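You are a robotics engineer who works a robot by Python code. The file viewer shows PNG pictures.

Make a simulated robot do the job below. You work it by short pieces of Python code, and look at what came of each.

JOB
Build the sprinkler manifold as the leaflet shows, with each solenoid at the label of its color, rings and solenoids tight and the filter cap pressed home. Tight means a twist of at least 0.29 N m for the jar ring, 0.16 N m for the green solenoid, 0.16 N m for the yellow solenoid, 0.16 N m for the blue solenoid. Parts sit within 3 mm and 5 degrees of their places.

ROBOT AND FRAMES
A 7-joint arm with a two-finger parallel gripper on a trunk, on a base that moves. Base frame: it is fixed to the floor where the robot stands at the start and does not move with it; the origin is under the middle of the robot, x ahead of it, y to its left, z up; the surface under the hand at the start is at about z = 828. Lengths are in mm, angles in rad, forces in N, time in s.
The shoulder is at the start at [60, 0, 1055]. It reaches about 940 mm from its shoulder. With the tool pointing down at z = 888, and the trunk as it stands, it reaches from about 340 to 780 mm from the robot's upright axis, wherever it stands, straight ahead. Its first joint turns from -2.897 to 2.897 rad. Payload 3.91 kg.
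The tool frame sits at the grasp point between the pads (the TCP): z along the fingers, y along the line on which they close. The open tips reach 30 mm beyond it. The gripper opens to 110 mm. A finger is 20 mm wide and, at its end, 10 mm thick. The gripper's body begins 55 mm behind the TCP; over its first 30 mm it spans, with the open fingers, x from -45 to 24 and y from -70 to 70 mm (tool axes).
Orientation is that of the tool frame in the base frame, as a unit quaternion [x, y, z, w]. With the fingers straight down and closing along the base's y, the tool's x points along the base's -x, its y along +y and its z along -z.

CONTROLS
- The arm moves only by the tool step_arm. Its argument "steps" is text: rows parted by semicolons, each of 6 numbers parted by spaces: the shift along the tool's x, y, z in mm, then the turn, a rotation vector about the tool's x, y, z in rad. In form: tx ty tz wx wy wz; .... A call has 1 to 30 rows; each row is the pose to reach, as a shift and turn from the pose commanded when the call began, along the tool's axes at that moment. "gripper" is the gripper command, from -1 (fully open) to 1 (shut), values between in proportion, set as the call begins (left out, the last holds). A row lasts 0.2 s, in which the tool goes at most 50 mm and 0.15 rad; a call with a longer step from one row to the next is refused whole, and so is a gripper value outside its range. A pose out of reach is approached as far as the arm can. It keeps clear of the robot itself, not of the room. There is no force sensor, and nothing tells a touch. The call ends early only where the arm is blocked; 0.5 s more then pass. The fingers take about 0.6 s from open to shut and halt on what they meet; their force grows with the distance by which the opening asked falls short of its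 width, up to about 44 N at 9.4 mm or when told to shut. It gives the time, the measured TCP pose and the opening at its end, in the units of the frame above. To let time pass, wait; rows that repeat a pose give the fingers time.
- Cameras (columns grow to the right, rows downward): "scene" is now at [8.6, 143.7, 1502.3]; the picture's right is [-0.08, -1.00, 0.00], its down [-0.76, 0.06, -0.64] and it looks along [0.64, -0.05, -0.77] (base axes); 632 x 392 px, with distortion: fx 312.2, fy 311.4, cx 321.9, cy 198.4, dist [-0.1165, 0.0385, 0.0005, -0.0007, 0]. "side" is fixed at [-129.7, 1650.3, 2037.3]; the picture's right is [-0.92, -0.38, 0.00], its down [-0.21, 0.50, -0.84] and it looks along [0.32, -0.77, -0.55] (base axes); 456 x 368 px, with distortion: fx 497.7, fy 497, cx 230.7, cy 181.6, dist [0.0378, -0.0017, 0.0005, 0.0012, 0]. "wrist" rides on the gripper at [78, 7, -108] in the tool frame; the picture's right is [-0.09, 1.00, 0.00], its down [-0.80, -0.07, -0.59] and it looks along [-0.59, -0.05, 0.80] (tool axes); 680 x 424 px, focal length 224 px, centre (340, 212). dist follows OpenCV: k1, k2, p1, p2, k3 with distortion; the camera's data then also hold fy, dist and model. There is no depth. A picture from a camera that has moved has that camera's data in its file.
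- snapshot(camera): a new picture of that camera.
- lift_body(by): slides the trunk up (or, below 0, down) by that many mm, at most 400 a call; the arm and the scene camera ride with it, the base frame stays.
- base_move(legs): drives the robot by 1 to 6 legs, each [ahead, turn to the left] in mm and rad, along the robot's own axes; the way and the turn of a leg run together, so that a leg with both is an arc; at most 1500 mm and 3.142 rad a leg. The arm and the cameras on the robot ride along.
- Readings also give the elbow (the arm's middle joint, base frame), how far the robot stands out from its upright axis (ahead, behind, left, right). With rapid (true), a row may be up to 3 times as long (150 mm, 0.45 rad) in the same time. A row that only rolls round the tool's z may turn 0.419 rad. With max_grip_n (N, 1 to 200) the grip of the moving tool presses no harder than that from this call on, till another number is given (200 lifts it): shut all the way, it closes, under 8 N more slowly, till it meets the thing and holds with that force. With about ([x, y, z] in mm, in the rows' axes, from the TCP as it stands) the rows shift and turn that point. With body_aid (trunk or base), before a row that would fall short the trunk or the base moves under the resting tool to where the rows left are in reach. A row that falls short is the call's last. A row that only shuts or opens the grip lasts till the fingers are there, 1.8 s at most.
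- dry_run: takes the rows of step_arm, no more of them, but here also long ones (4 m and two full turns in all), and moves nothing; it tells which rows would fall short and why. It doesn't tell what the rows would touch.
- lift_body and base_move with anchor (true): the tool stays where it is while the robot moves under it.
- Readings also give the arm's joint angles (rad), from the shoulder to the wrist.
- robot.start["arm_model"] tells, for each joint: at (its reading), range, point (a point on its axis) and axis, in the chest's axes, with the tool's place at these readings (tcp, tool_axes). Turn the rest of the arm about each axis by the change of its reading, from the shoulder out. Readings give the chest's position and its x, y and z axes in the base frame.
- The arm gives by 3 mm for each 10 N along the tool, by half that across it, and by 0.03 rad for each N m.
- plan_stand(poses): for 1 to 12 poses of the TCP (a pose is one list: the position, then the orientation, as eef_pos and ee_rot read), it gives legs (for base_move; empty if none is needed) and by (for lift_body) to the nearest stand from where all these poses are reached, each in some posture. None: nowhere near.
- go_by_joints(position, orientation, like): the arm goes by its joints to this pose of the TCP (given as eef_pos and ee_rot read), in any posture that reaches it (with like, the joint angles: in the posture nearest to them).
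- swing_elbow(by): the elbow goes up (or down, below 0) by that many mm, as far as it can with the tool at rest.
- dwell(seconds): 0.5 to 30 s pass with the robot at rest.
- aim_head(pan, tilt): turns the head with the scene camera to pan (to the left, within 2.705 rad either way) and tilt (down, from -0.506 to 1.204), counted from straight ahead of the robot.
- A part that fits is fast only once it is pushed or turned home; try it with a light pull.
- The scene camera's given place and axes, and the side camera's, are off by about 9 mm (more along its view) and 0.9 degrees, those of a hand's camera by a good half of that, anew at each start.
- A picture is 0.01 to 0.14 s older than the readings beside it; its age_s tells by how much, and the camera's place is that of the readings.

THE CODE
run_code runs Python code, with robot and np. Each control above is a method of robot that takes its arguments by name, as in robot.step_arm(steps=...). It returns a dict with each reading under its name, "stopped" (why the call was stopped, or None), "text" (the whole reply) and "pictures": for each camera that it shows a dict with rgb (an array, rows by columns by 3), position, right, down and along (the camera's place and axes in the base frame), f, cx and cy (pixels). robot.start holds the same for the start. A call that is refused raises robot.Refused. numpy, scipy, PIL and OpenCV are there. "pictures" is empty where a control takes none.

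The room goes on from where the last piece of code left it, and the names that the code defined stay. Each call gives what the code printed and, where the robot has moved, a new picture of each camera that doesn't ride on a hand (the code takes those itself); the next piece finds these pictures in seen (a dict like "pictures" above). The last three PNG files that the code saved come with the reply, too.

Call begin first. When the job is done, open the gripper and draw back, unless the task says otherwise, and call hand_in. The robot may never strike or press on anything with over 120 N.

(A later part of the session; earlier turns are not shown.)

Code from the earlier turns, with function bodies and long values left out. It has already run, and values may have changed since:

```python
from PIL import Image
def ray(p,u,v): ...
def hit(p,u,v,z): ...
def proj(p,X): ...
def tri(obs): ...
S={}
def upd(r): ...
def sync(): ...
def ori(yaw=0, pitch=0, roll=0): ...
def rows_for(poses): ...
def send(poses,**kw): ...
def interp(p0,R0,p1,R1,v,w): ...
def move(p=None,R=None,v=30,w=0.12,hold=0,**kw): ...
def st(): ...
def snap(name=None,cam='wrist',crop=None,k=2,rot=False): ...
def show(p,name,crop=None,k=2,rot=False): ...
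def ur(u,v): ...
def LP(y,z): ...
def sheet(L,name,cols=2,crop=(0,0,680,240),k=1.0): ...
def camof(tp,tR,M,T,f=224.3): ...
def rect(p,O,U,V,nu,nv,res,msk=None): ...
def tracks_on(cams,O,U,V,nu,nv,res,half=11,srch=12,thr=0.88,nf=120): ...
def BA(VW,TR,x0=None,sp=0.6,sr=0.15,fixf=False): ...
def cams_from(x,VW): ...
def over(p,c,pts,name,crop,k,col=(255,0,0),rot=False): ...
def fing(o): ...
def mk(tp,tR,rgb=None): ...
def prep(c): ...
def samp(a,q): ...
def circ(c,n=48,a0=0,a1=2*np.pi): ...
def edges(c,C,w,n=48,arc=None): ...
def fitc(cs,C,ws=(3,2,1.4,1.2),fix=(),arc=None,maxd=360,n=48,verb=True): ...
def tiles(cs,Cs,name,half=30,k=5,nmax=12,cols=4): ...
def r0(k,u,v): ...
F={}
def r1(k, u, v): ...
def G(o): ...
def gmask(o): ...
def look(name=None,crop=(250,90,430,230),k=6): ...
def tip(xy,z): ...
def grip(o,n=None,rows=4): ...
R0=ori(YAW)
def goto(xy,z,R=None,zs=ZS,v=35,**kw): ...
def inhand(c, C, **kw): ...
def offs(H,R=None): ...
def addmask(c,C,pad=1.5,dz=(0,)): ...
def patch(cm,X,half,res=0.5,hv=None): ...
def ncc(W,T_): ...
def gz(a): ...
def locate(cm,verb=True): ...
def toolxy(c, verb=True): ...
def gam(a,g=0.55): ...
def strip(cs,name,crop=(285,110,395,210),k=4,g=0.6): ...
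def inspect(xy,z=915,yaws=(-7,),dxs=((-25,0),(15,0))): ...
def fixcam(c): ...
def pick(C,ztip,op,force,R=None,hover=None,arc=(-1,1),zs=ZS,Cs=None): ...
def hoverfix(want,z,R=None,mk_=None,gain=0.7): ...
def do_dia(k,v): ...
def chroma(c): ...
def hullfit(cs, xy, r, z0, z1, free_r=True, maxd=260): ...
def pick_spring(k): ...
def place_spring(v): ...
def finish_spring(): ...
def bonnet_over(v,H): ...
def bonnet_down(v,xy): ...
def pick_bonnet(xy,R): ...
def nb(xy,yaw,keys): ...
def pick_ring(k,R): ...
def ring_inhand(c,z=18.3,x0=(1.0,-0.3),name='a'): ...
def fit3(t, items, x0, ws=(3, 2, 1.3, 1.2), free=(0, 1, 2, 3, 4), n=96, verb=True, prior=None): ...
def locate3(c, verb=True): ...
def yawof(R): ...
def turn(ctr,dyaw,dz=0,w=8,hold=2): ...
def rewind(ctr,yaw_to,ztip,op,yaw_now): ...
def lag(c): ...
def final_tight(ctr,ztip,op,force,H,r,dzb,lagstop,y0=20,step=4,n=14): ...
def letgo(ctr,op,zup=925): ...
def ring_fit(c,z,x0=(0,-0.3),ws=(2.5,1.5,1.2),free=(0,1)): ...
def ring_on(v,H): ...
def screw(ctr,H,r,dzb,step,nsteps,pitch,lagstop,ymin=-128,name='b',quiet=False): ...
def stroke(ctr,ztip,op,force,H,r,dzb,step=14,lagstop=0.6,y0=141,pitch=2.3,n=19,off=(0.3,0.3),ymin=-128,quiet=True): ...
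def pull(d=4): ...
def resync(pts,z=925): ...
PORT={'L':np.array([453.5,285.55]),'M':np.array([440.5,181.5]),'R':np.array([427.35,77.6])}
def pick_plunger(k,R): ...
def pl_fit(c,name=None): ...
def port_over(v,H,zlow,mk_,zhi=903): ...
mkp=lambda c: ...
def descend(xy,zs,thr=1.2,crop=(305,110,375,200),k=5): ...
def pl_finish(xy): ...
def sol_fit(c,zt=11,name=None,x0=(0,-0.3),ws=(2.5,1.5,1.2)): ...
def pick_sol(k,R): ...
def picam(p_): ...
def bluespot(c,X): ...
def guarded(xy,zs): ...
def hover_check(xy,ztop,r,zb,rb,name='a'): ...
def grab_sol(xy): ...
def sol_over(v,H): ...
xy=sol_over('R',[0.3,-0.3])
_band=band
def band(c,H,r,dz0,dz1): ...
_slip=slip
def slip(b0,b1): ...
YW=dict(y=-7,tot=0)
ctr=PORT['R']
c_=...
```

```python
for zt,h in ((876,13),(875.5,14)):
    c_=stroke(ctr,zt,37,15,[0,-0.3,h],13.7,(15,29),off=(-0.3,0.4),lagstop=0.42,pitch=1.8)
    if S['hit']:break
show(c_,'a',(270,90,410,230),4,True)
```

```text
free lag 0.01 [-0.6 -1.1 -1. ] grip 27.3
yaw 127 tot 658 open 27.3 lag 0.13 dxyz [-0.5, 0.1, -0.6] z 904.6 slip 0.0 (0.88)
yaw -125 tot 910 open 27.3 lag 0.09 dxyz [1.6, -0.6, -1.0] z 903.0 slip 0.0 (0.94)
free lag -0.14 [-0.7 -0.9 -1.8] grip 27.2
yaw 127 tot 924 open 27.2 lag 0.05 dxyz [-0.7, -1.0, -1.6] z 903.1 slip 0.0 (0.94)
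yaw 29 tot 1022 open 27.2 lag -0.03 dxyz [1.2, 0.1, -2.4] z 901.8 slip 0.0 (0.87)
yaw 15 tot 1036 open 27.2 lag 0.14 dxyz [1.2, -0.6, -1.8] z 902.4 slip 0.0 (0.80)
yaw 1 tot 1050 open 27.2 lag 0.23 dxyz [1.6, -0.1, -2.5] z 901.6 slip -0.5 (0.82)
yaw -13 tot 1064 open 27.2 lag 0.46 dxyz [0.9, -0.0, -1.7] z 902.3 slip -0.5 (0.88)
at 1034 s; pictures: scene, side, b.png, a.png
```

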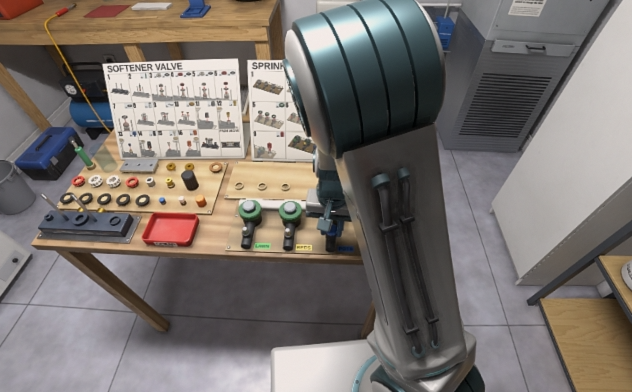

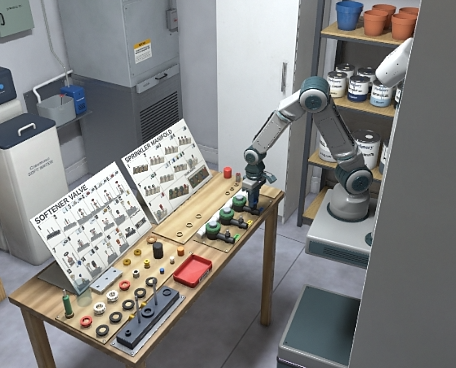

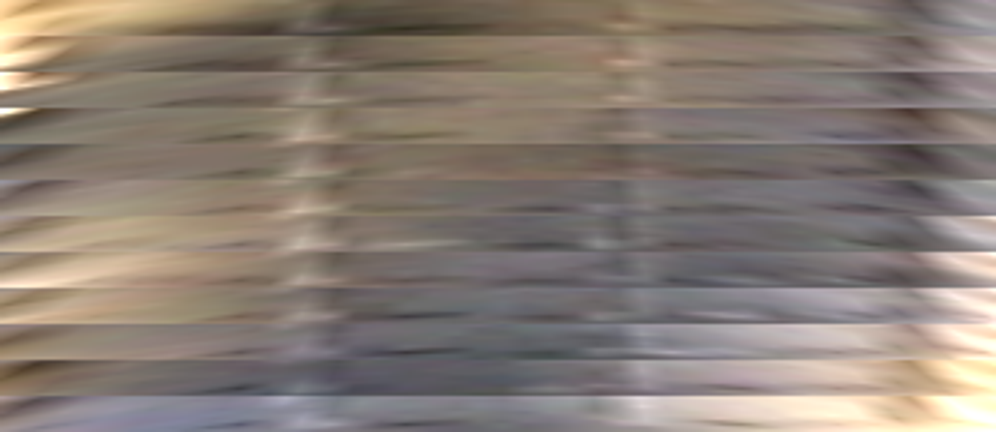

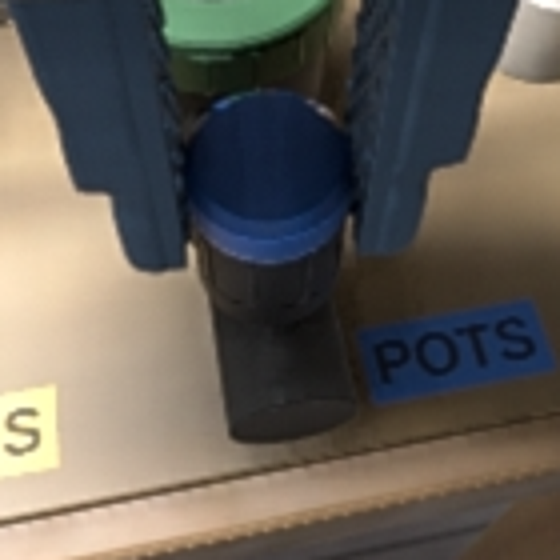

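```python
S['cp']=S['cp']+[0.3,-0.4,-1.6]
def final_sol(ctr,ztip,H,y0=30,force=28,target=0.62,nmax=22,step=4):
    rewind(ctr,y0+8,ztip,37,YW['y']); YW['y']=y0+8
    ls=[]
    for i in range(2):
        turn(ctr,-4,w=5); YW['y']-=4; c0=look(); ls.append(lag(c0))
    l0=np.mean(ls); print('free lag',np.round(ls,2).tolist(),c0['mp']-c0['cp'])
    print('grip',grip(0,force,rows=6)); c_=look(); im,b0=band(c_,H,13.7,15,29); ims=[im];hist=[];tot=0
    for i in range(nmax):
        turn(ctr,-step,w=5); YW['y']-=step; c_=look(); im,b1=band(c_,H,13.7,15,29); ims.append(im); sl=slip(b0,b1); b0=b1
        YW['tot']+=step+sl[0]; hist.append(lag(c_)-l0)
        print('yaw %d tot %d open %.1f netlag %.2f dxyz %s slip %.1f (%.2f)'%(YW['y'],YW['tot'],S['open'],hist[-1],(c_['mp']-c_['cp']).round(1).tolist(),*sl))
        if len(hist)>=3 and np.mean(hist[-3:])>target or hist[-1]>target+0.3: break
    a=np.vstack(ims);a=a/np.percentile(a,99)*255
    Image.fromarray(np.clip(a,0,255).astype(np.uint8)).resize((a.shape[1]*4,a.shape[0]*3),Image.BICUBIC).save('b.png')
    show(c_,'a',(270,90,410,230),4,True)
turn(ctr,0.4,hold=0); YW['y']+=0.4
final_sol(ctr,874,[0,-0.3,13])
```

```text
free lag [0.11, 0.11] [-0.9  0.4 -1.4]
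grip 27.1
yaw 26 tot 1068 open 27.1 netlag 0.36 dxyz [-0.2, -0.0, -0.7] slip 0.0 (0.90)
yaw 22 tot 1072 open 27.1 netlag 0.26 dxyz [0.0, 0.5, -0.9] slip 0.0 (0.86)
yaw 18 tot 1076 open 27.1 netlag 0.47 dxyz [0.2, 0.1, -0.7] slip 0.0 (0.92)
yaw 14 tot 1080 open 27.1 netlag 0.49 dxyz [0.5, -0.7, -0.4] slip 0.0 (0.93)
yaw 10 tot 1082 open 27.1 netlag 0.44 dxyz [0.5, -0.4, -0.3] slip -1.5 (0.83)
yaw 6 tot 1082 open 27.1 netlag 0.49 dxyz [0.2, 0.2, -1.2] slip -4.0 (0.77)
yaw 2 tot 1083 open 27.1 netlag 0.18 dxyz [0.2, -0.2, -0.7] slip -3.0 (0.72)
yaw -2 tot 1082 open 26.8 netlag 0.33 dxyz [0.6, 0.3, -0.9] slip -5.0 (0.85)
yaw -6 tot 1082 open 26.9 netlag 0.49 dxyz [0.1, 0.5, -0.8] slip -4.0 (0.93)
yaw -10 tot 1082 open 26.9 netlag 0.71 dxyz [0.4, 0.3, -0.6] slip -4.0 (0.77)
yaw -14 tot 1082 open 27.1 netlag 0.60 dxyz [0.4, -0.4, -0.4] slip -4.0 (0.86)
yaw -18 tot 1082 open 27.2 netlag 0.56 dxyz [-0.1, -0.3, -0.3] slip -4.5 (0.93)
at 1049 s; pictures: scene, side, b.png, a.png
```

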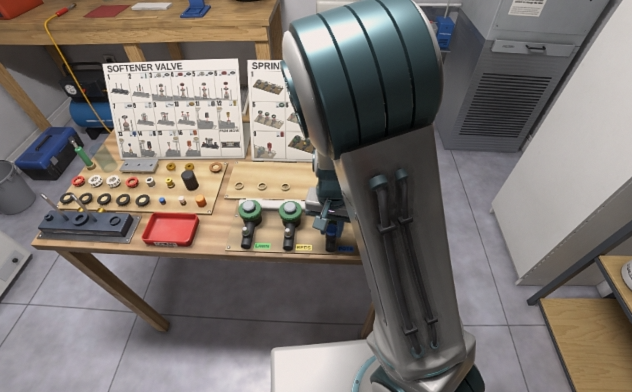

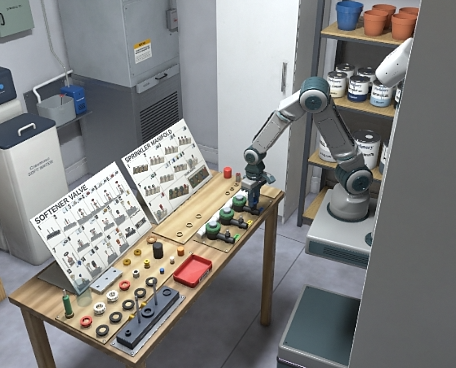

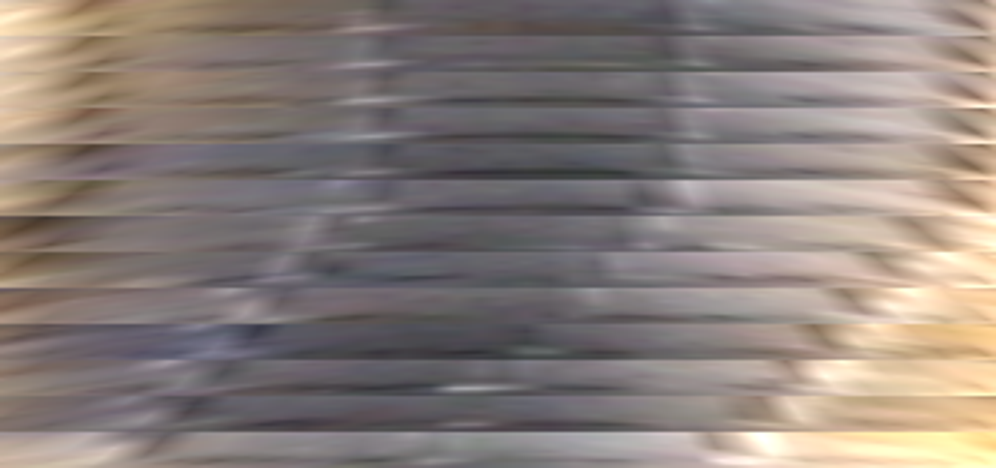

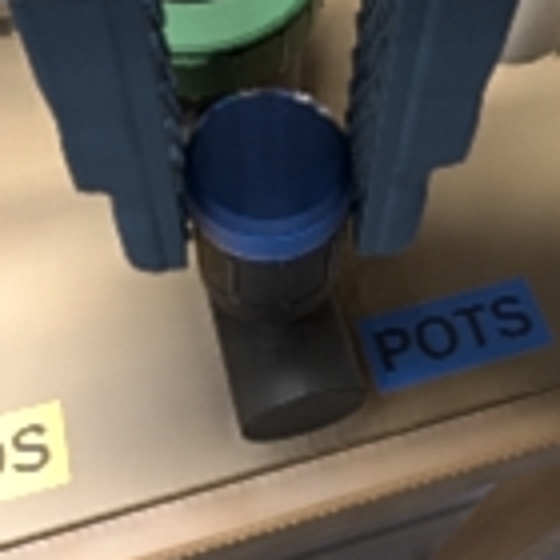

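```python
turn(ctr,0.4,hold=0); YW['y']+=0.4
final_sol(ctr,874,[0,-0.3,13],force=35,target=0.62,nmax=8)
```

```text
free lag [-0.06, 0.33] [-0.   0.2 -0.6]
grip 27.1
yaw 26 tot 1082 open 26.8 netlag 0.57 dxyz [-0.6, 0.5, -0.1] slip -3.5 (0.91)
yaw 22 tot 1082 open 26.3 netlag 0.61 dxyz [-0.9, 0.0, 0.2] slip -4.0 (0.89)
yaw 18 tot 1082 open 26.6 netlag 0.90 dxyz [-1.0, 0.3, -1.0] slip -4.0 (0.89)
at 1059 s; pictures: scene, side, b.png, a.png
```

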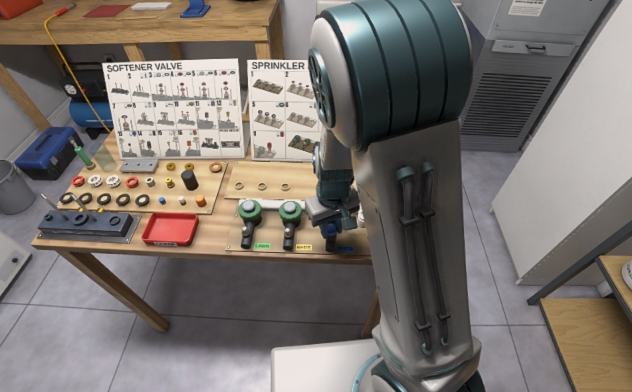

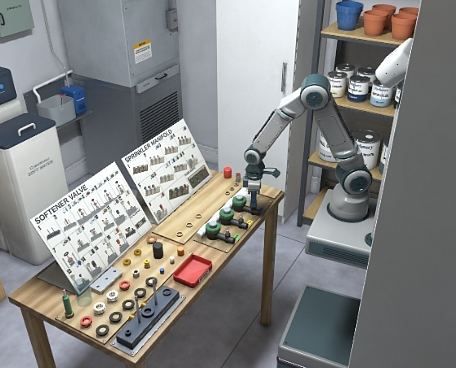

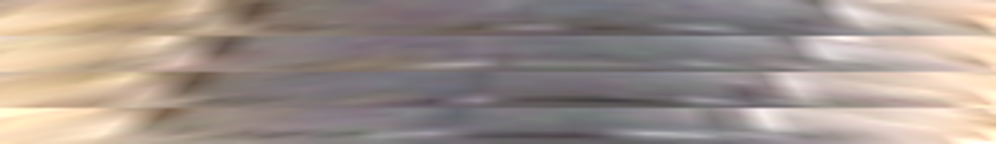

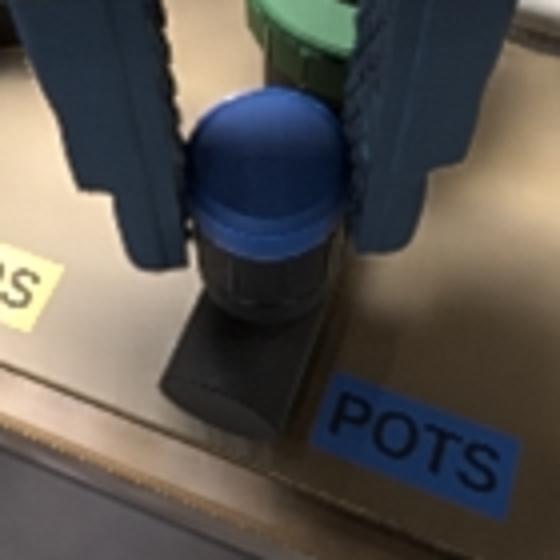

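```python
letgo(ctr,38)
d_,r_=resync([(440,120),(450,30),(470,70)]); S['cp']=S['cp']+d_
xy=F['sY'][:2].copy(); goto(xy,880,R0); d_=hover_check(xy,863.8,13.55,828.7,13.6)
```

```text
n 4 pos [439.95, 119.84, 953.9] -cmd [-0.05, -0.16, -1.1] read-cmd [0.5, -0.8, -1.1] rot [-0.0, 0.01, 0.15]
n 3 pos [449.74, 30.17, 953.93] -cmd [-0.26, 0.17, -1.07] read-cmd [0.0, 0.4, -0.4] rot [0.08, 0.07, 0.33]
n 2 pos [468.86, 70.95, 954.31] -cmd [-1.14, 0.95, -0.69] read-cmd [-0.9, 1.1, -0.7] rot [0.01, 0.03, 0.34]
offset [-0.5  0.3 -1. ] [0.5 0.5 0.2] [0.03, 0.04, 0.27]
[530.38, -113.51, 863.8, 13.55] views 1 n 46 med 0.19
[530.86, -113.62, 828.7, 13.6] views 1 n 44 med 0.2
corr [-1.4  0.6] [-0.9  0.5] [ 1.3 -0.7  1.1]
at 1068 s; pictures: scene, side, a.png
```

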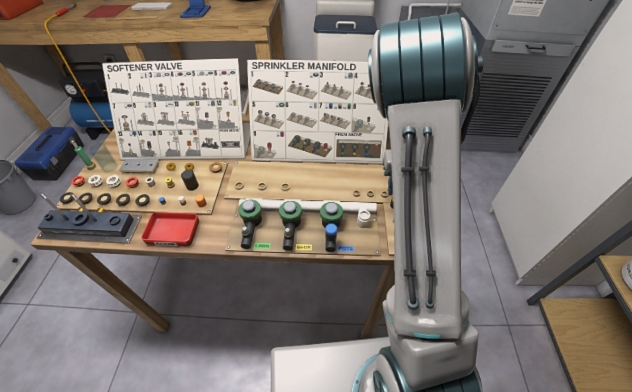

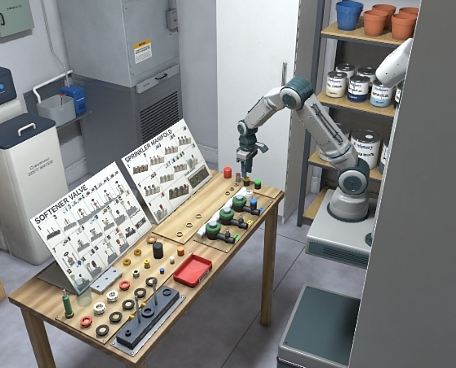

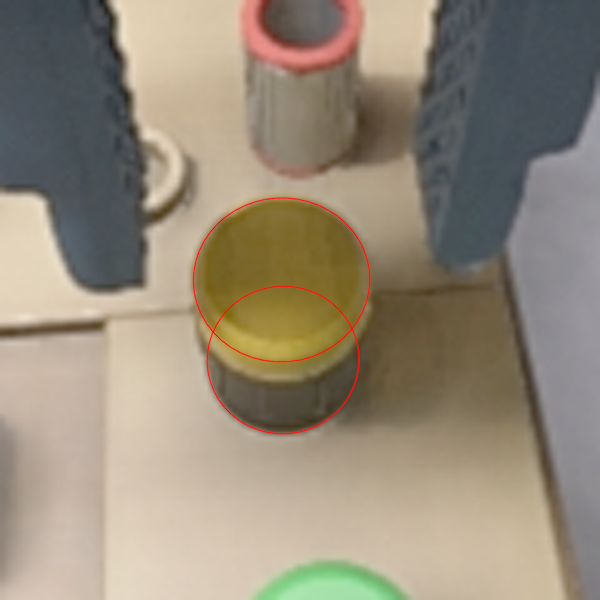

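```python
Hs=grab_sol(xy+0.5*d_)
hx=0.3*Hs[0][0]+0.7*Hs[1][0]-0.1; assert abs(hx)<2
xy=sol_over('M',[hx,-0.3])
```

```text
[-0.5 -0.1 -0.4]
opening 27.6
[0.21, -0.34, 11.0, 0.0, 0.0] [40] 0.2
[-0.38, -0.32, 46.2, 0.0, 0.0] [39] 0.12
n 4 pos [440.44, 180.82, 955.84] -cmd [0.21, -1.02, 0.84] read-cmd [0.2, -1.0, 0.9] rot [0.02, 0.06, 0.19]
n 3 pos [440.11, 181.76, 929.76] -cmd [0.02, -0.78, -0.24] read-cmd [0.1, -0.6, -0.0] rot [0.01, 0.01, 0.33]
err [-0.1 -0.1]
at 1081 s; pictures: scene, side, c.png, b.png, a.png
```

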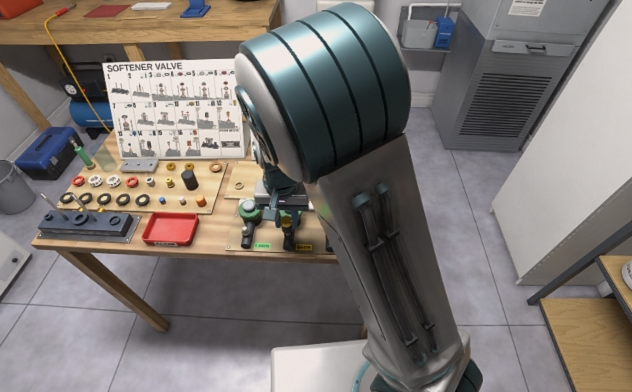

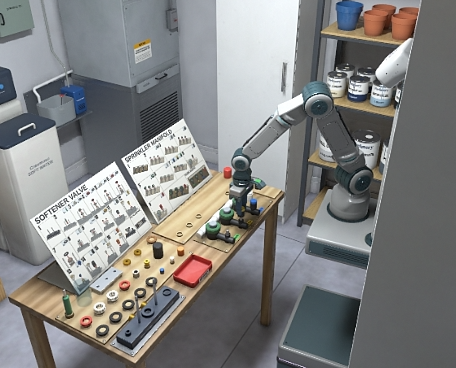

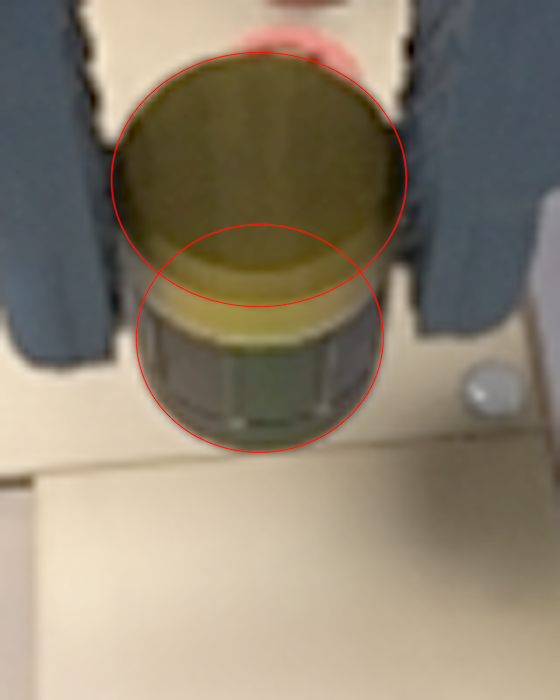

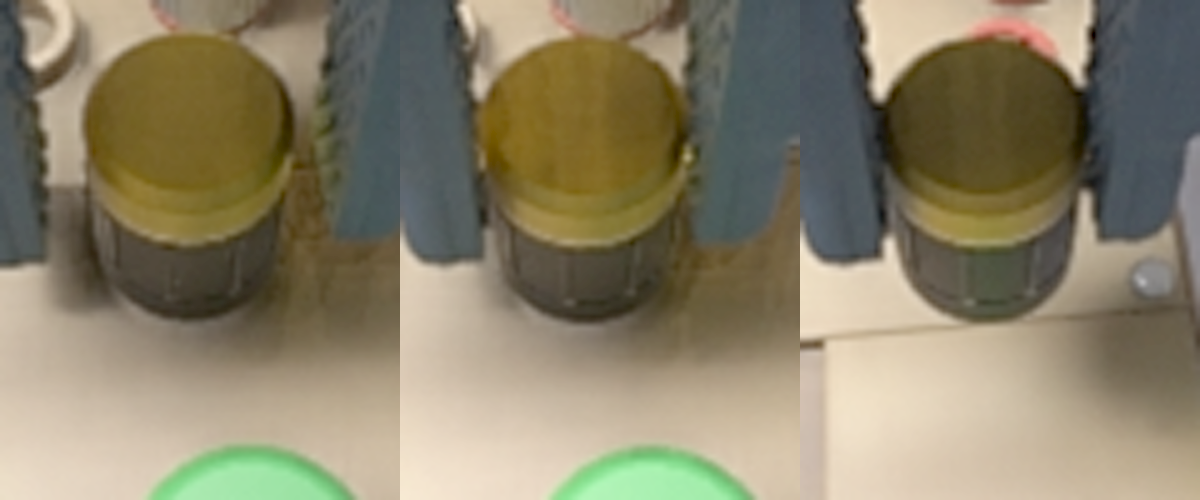

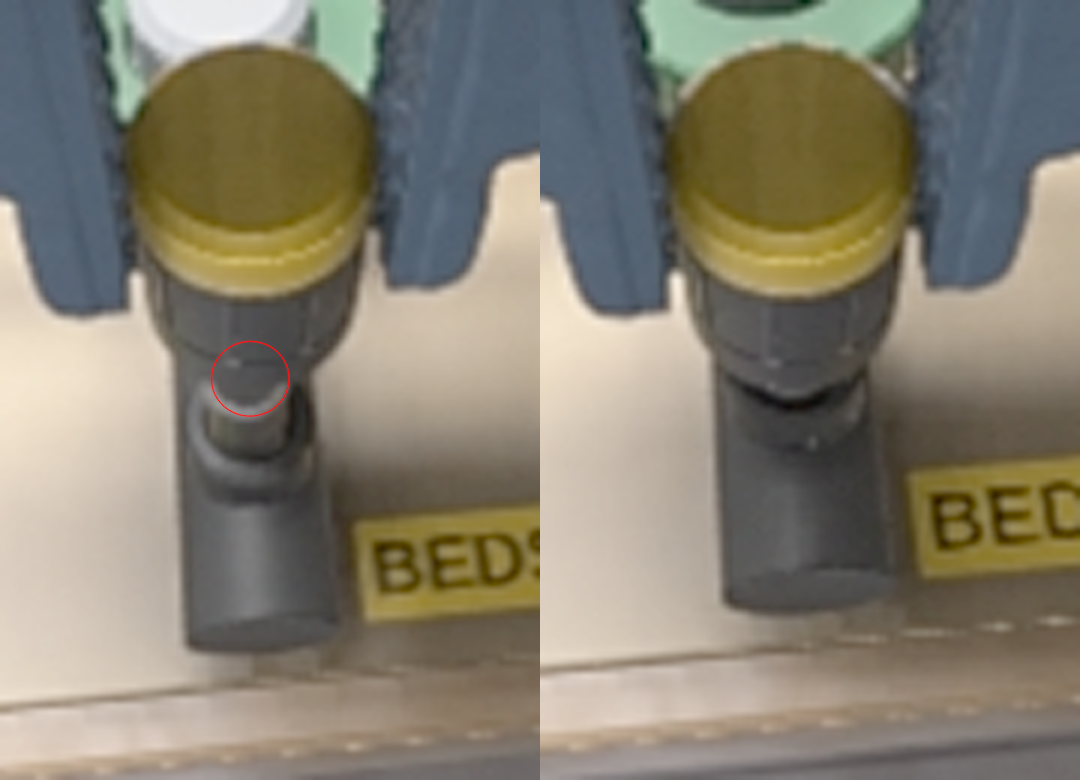

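```python
def sol_start(v,xy,hx):
    global YW
    P_=descend(xy,(895,890,885,881,878.5,876.5,875,873.5),thr=1.3,crop=(295,95,385,215),k=3.7)
    assert 906<P_[2]<908.5
    YW=dict(y=-7,tot=0); ctr=PORT[v]+(S['cp'][:2]-P_[:2])
    move(S['cp']+[0,0,0.5])
    c_=screw(ctr,[hx,-0.3,11],13.7,(15,30),14,8,2.0,0.85,quiet=True); pull(4); return ctr
ctr=sol_start('M',xy,hx); print(ctr)
```

```text
n 3 pos [440.36, 182.46, 924.62] -cmd [0.21, -0.12, -0.38] read-cmd [0.4, 0.3, -0.4] rot [0.0, 0.03, 0.28]
n 3 pos [440.63, 182.47, 919.77] -cmd [0.47, -0.11, -0.23] read-cmd [1.2, -0.1, -0.1] rot [0.04, 0.11, 0.22]
n 3 pos [440.41, 182.27, 915.48] -cmd [0.25, -0.31, 0.48] read-cmd [0.6, -0.8, 0.6] rot [-0.0, 0.01, 0.2]
n 3 pos [440.61, 181.53, 911.49] -cmd [0.46, -1.05, 0.49] read-cmd [0.2, -0.7, 1.2] rot [-0.03, 0.06, 0.18]
n 3 pos [440.62, 181.64, 911.35] -cmd [0.47, -0.94, 2.85] read-cmd [0.3, -0.6, 3.4] rot [-0.01, 0.13, 0.19]
contact at tip z 881.3533176256434
Traceback (most recent call last):
  File "code99", line 9, in <module>
    ctr=sol_start('M',xy,hx); print(ctr)
  File "code99", line 5, in sol_start
    assert 906<P_[2]<908.5
           ^^^^^^^^^^^^^^^
AssertionError
at 1087 s; pictures: scene, side, a.png
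```

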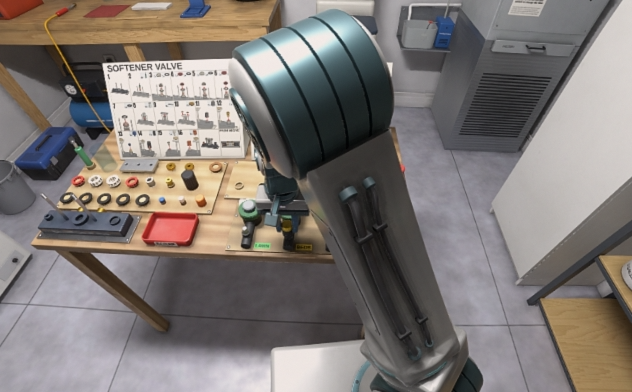

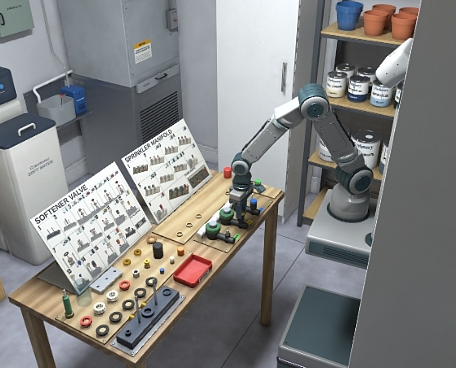

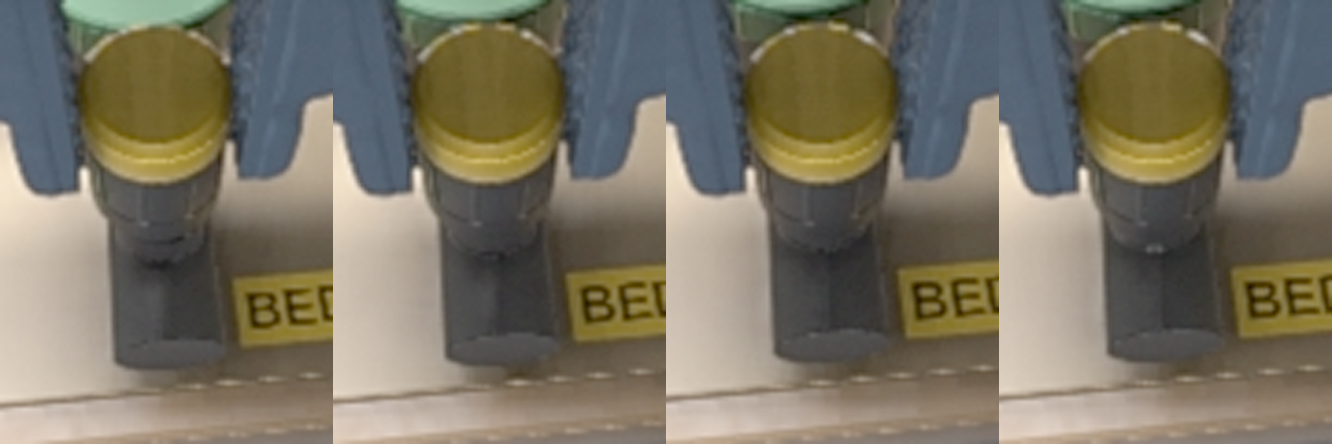

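```python
move(tip(xy,884),v=2,hold=1)
xy2=xy+[-0.7,0.0]
P_=descend(xy2,(882,880,878.5,876.5,875),thr=1.3,crop=(295,95,385,215),k=3.7)
```

```text
n 3 pos [439.74, 182.16, 912.74] -cmd [0.28, -0.42, 0.74] read-cmd [0.7, -1.2, 0.7] rot [-0.01, 0.05, 0.17]
n 3 pos [439.92, 182.31, 909.88] -cmd [0.47, -0.28, -0.12] read-cmd [0.8, -0.0, -0.0] rot [0.02, 0.03, 0.19]
n 3 pos [439.86, 181.41, 908.69] -cmd [0.41, -1.17, 0.19] read-cmd [0.3, -1.5, 0.4] rot [0.03, 0.05, 0.2]
n 3 pos [439.67, 181.74, 907.19] -cmd [0.22, -0.84, 0.69] read-cmd [1.5, -0.9, 0.9] rot [0.04, -0.05, 0.17]
n 3 pos [439.64, 181.74, 907.21] -cmd [0.18, -0.84, 2.21] read-cmd [1.4, -0.9, 2.4] rot [0.04, -0.06, 0.16]
contact at tip z 877.2107216379756
at 1092 s; pictures: scene, side, a.png
```

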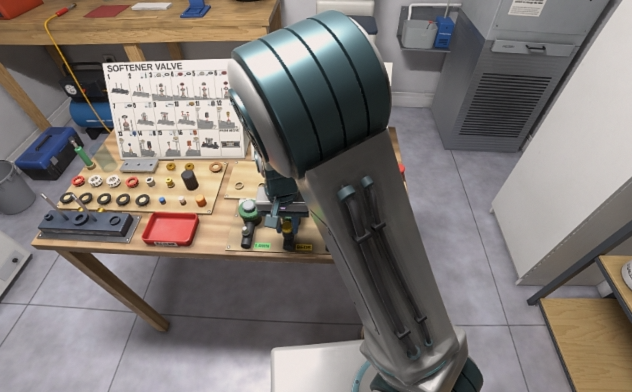

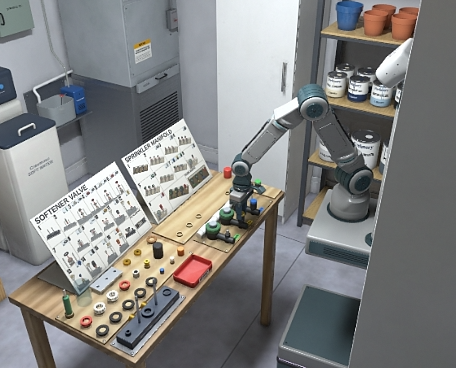

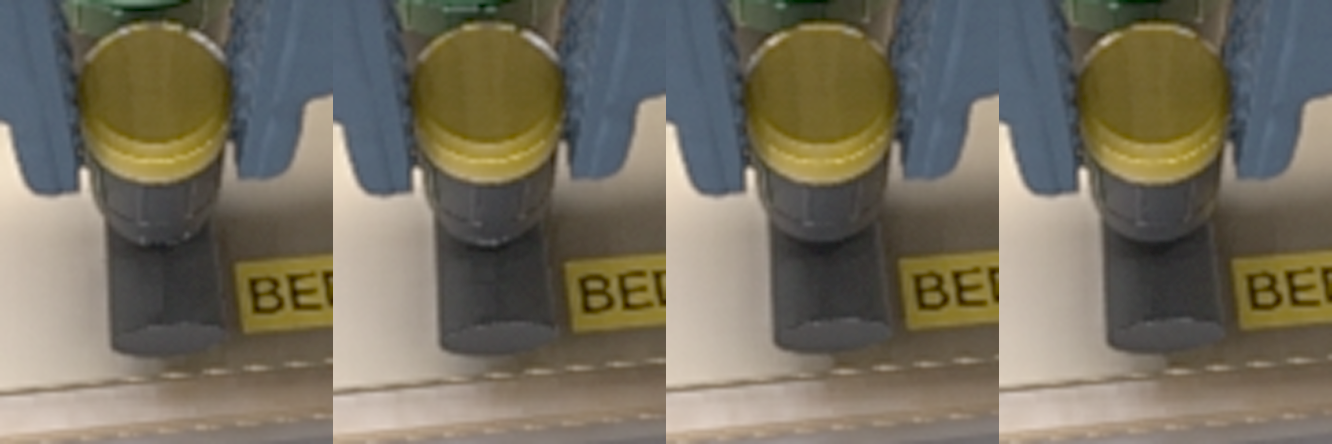

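```python
def sol_begin(v,P_,hx):
    global YW
    YW=dict(y=-7,tot=0); ctr=PORT[v]+[-0.3,0]+(S['cp'][:2]-P_[:2])
    move(S['cp']+[0,0,0.5])
    c_=screw(ctr,[hx,-0.3,11],13.7,(15,30),14,8,2.0,0.85,quiet=True); pull(4); return ctr
ctr=sol_begin('M',P_,-0.4); print(ctr)
```

```text
yaw -21 tot 14 open 27.6 lag 0.02 dxyz [0.6, -1.1, 1.9] z 907.4 slip 0.0 (0.94)
yaw -119 tot 112 open 27.6 lag 0.27 dxyz [1.2, -0.7, 2.4] z 907.2 slip -0.5 (0.88)
pull: rise 0.0
[440.  182.3]
at 1103 s; pictures: scene, side, b.png
```

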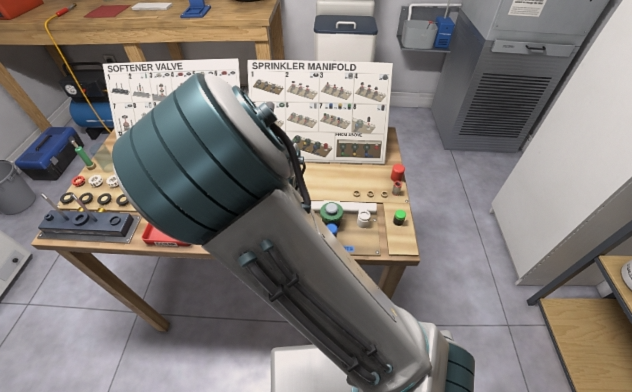

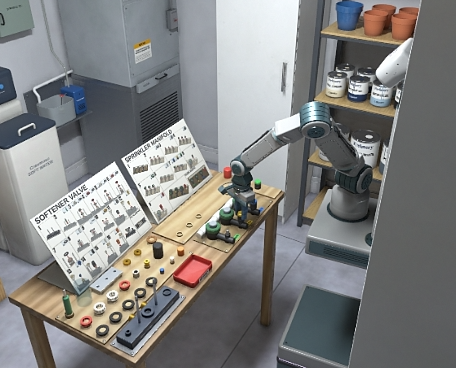

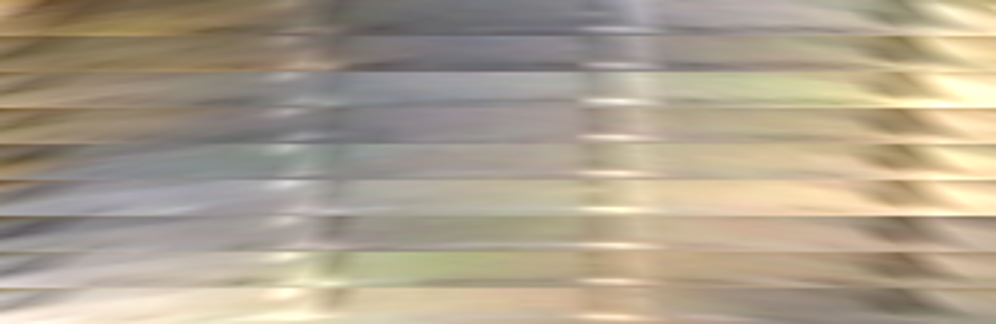

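```python
def sol_strokes(ctr):
    for zt,h in ((877,12),(876,12.5),(875,13),(874.5,13.5),(874,14)):
        c_=stroke(ctr,zt,37,15,[0,-0.3,h],13.7,(15,29),off=(0,0),lagstop=0.55,pitch=1.8)
        if S['hit']:break
    show(c_,'a',(270,90,410,230),4,True)
sol_strokes(ctr)
```

```text
free lag 0.03 [-0.3 -1.4 -0.3] grip 26.7
yaw 127 tot 126 open 26.7 lag 0.31 dxyz [-0.7, -0.9, 0.0] z 906.2 slip 0.0 (0.95)
yaw -125 tot 378 open 26.7 lag 0.15 dxyz [0.8, -1.4, 1.6] z 906.6 slip 0.0 (0.95)
free lag 0.00 [-0.5 -1.2  0.3] grip 27.3
yaw 127 tot 392 open 27.3 lag 0.41 dxyz [-0.7, -0.5, 2.1] z 907.3 slip 0.0 (0.98)
yaw -125 tot 644 open 27.2 lag 0.25 dxyz [-0.5, -1.6, 0.1] z 904.0 slip 0.0 (0.98)
free lag 0.19 [-0.6 -1.1 -0.8] grip 27.5
yaw 127 tot 658 open 27.5 lag 0.21 dxyz [-0.7, -0.6, -0.6] z 903.6 slip 0.0 (0.96)
yaw -125 tot 910 open 27.5 lag 0.05 dxyz [0.3, -1.3, -0.2] z 902.8 slip 0.0 (0.92)
free lag 0.03 [-0.6 -0.6 -1.7] grip 27.3
yaw 127 tot 924 open 27.3 lag 0.05 dxyz [-0.6, -0.0, -1.5] z 902.3 slip 0.0 (0.90)
yaw 1 tot 1050 open 27.3 lag -0.22 dxyz [0.8, -1.1, -1.0] z 902.1 slip -0.5 (0.94)
yaw -13 tot 1064 open 27.3 lag 0.35 dxyz [1.0, -1.2, -0.8] z 902.2 slip -1.5 (0.78)
yaw -27 tot 1078 open 27.2 lag 0.07 dxyz [0.6, -0.0, -1.3] z 901.6 slip -12.5 (0.49)
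yaw -41 tot 1092 open 27.1 lag 0.27 dxyz [0.4, 0.3, -1.9] z 901.0 slip -12.0 (0.68)
at 1220 s; pictures: scene, side, b.png, a.png
```

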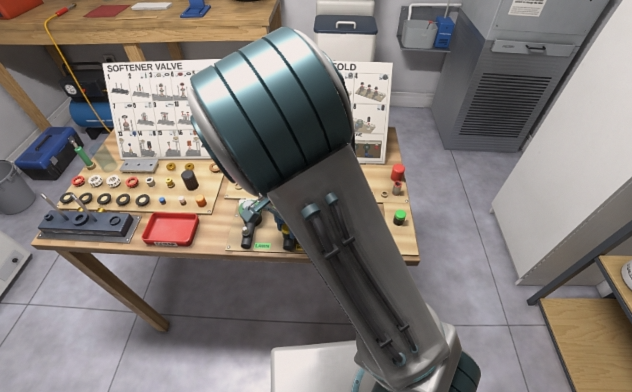

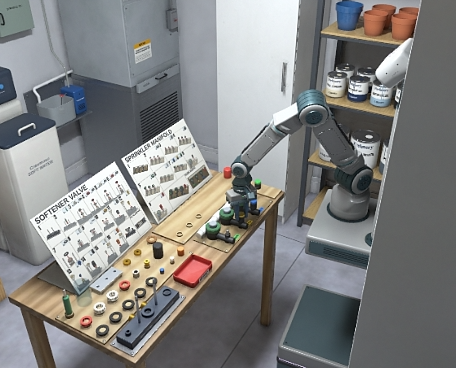

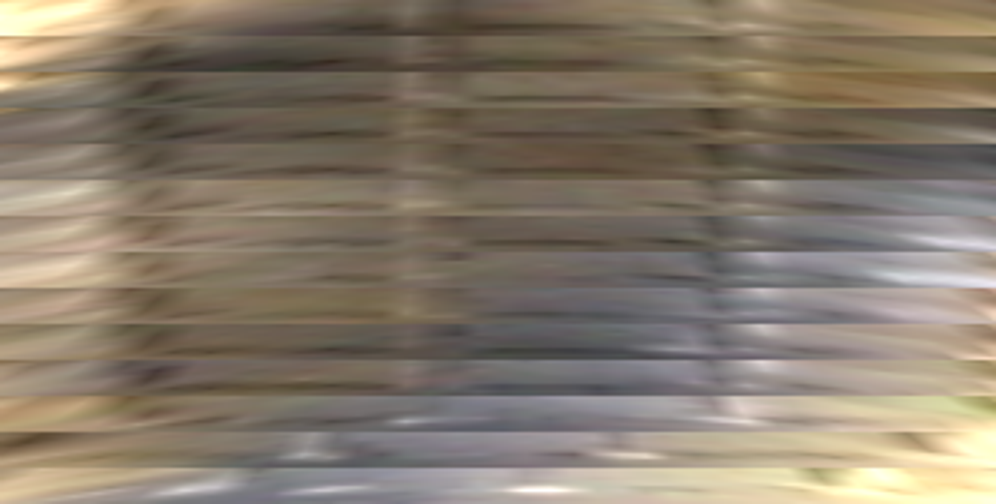

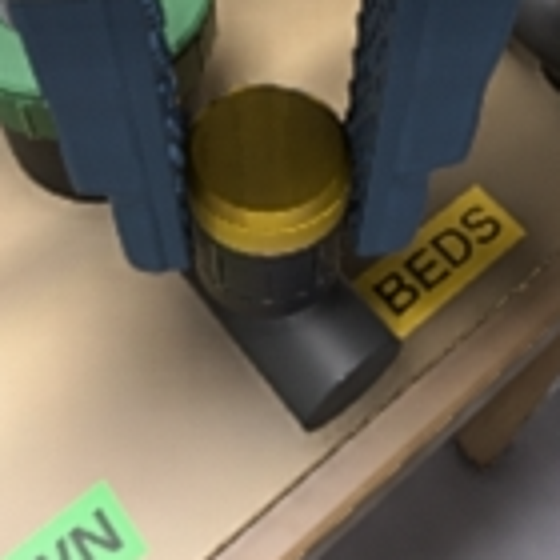

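```python
YW['tot']=1066; S['cp']=S['cp']+[0,0,-1.2]
final_sol(ctr,873.5,[0,-0.3,13],force=35,target=0.62,nmax=12)
```

```text
free lag [0.1, 0.22] [ 0.7 -0.6 -1.3]
grip 27.1
yaw 26 tot 1069 open 26.9 netlag 0.29 dxyz [1.0, -0.8, -1.5] slip -0.5 (0.92)
yaw 22 tot 1070 open 26.8 netlag 0.18 dxyz [-0.3, -0.6, -1.0] slip -3.5 (0.86)
yaw 18 tot 1074 open 26.6 netlag 0.53 dxyz [-0.2, -0.7, -0.4] slip 0.0 (0.95)
yaw 14 tot 1078 open 26.6 netlag 0.58 dxyz [-0.4, -0.7, -0.5] slip 0.0 (0.98)
yaw 10 tot 1078 open 26.6 netlag 0.83 dxyz [0.0, -0.5, -1.1] slip -3.5 (0.88)
at 1230 s; pictures: scene, side, b.png, a.png
```

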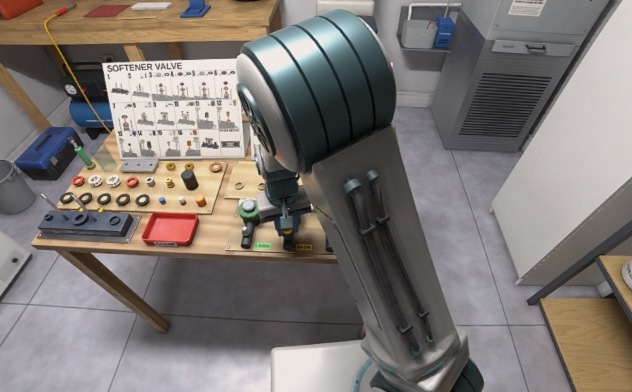

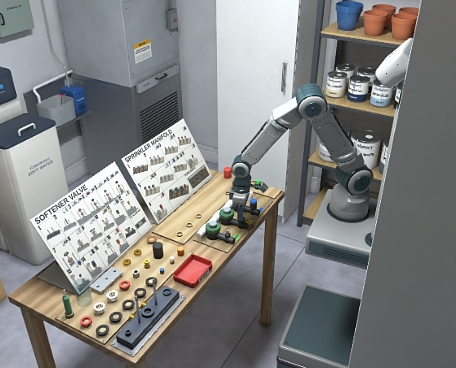

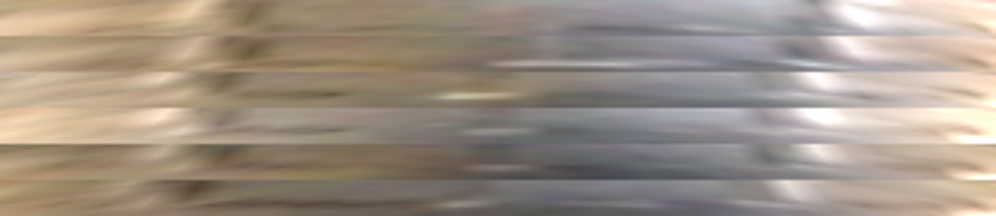

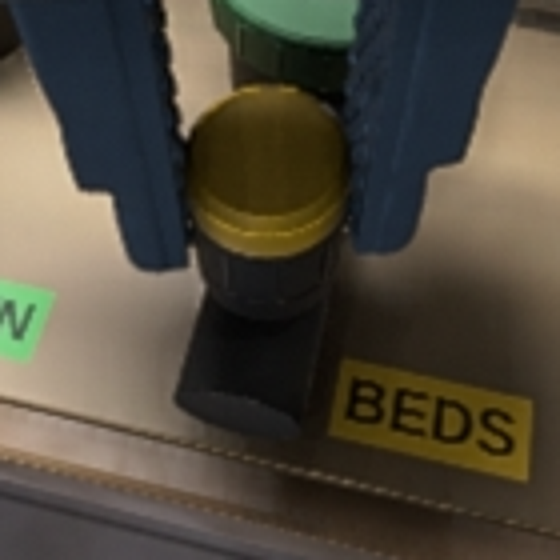

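```python
for _ in range(3): c_=screw(ctr,[0,-0.3,13],13.7,(15,29),4,1,0,2)
letgo(ctr,38)
d_,r_=resync([(450,170),(440,120),(450,30)]); S['cp']=S['cp']+d_
xy=F['sG'][:2].copy(); goto(xy,880,R0); d_=hover_check(xy,863.8,13.55,828.7,13.6)
```

```text
yaw 6 tot 1082 open 26.7 lag 1.03 dxyz [-0.4, -1.3, -0.8] z 902.7 slip -4.5 (0.88)
yaw 2 tot 1086 open 27.1 lag 0.94 dxyz [1.1, -0.8, -1.3] z 902.2 slip -4.5 (0.79)
yaw -2 tot 1090 open 27.0 lag 0.89 dxyz [1.2, -0.7, -1.8] z 901.7 slip -4.0 (0.81)
n 4 pos [450.49, 168.53, 954.36] -cmd [0.49, -1.47, -0.64] read-cmd [0.7, -1.8, -0.8] rot [-0.16, 0.22, 0.14]
n 4 pos [440.0, 119.05, 953.93] -cmd [0.0, -0.95, -1.07] read-cmd [0.7, 0.0, -0.2] rot [-0.11, 0.24, 0.19]
n 3 pos [450.72, 29.7, 953.99] -cmd [0.72, -0.3, -1.01] read-cmd [0.5, -0.6, -1.7] rot [-0.06, 0.24, 0.24]
offset [ 0.4 -0.9 -0.9] [0.3 0.5 0.2] [-0.11, 0.23, 0.19]
[475.28, -109.28, 863.8, 13.55] views 1 n 48 med 0.18
[475.51, -109.34, 828.7, 13.6] views 1 n 42 med 0.19
corr [-0.7  0.2] [-0.5  0.1] [ 0.7 -0.5  0.4]
at 1241 s; pictures: scene, side, b.png, a.png
```

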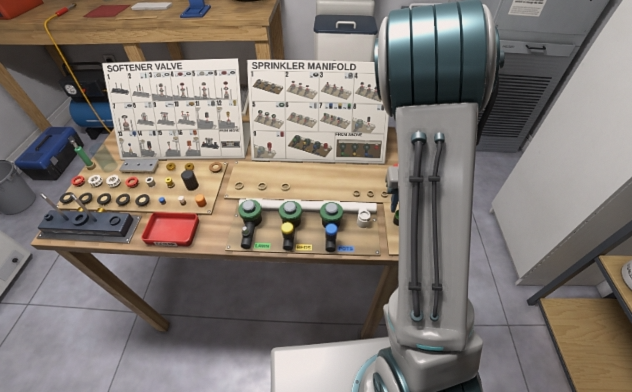

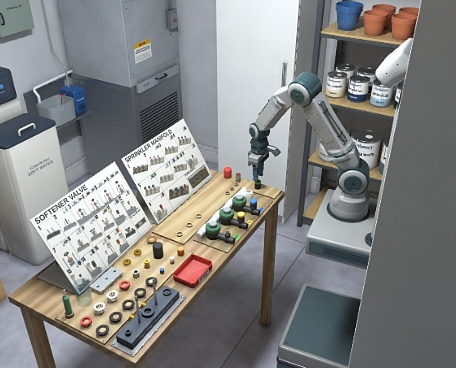

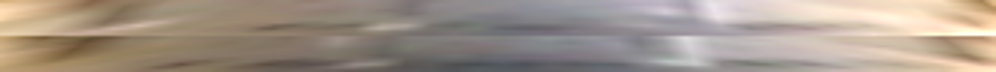

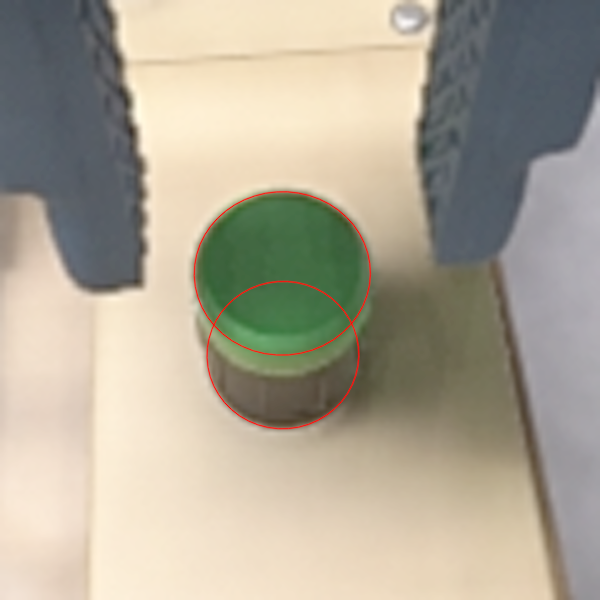

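```python
Hs=grab_sol(xy+0.5*d_)
hx=0.3*Hs[0][0]+0.7*Hs[1][0]-0.5; assert abs(hx)<2
xy=sol_over('L',[hx,-0.3])
```

```text
[ 1.3  0.8 -0.1]
opening 27.1
[0.62, -0.31, 11.0, 0.0, 0.0] [40] 0.19
[0.17, -0.24, 46.2, 0.0, 0.0] [39] 0.19
n 3 pos [453.31, 286.46, 954.76] -cmd [-0.03, 0.59, -0.24] read-cmd [0.0, 0.5, 0.0] rot [0.19, -0.0, 0.17]
n 2 pos [453.18, 285.02, 930.13] -cmd [-0.19, -0.44, 0.13] read-cmd [-0.1, -0.8, 0.1] rot [0.21, 0.02, 0.19]
err [-0.2 -0.9]
n 3 pos [453.3, 286.45, 929.61] -cmd [-0.18, 0.4, -0.39] read-cmd [-0.4, 0.9, -1.0] rot [0.23, 0.01, 0.2]
err [-0.   0.6]
n 3 pos [453.24, 285.65, 930.39] -cmd [-0.27, 0.01, 0.39] read-cmd [0.2, 0.8, -0.1] rot [0.21, -0.03, 0.21]
err [-0.1 -0.2]
at 1256 s; pictures: scene, side, c.png, b.png, a.png
```

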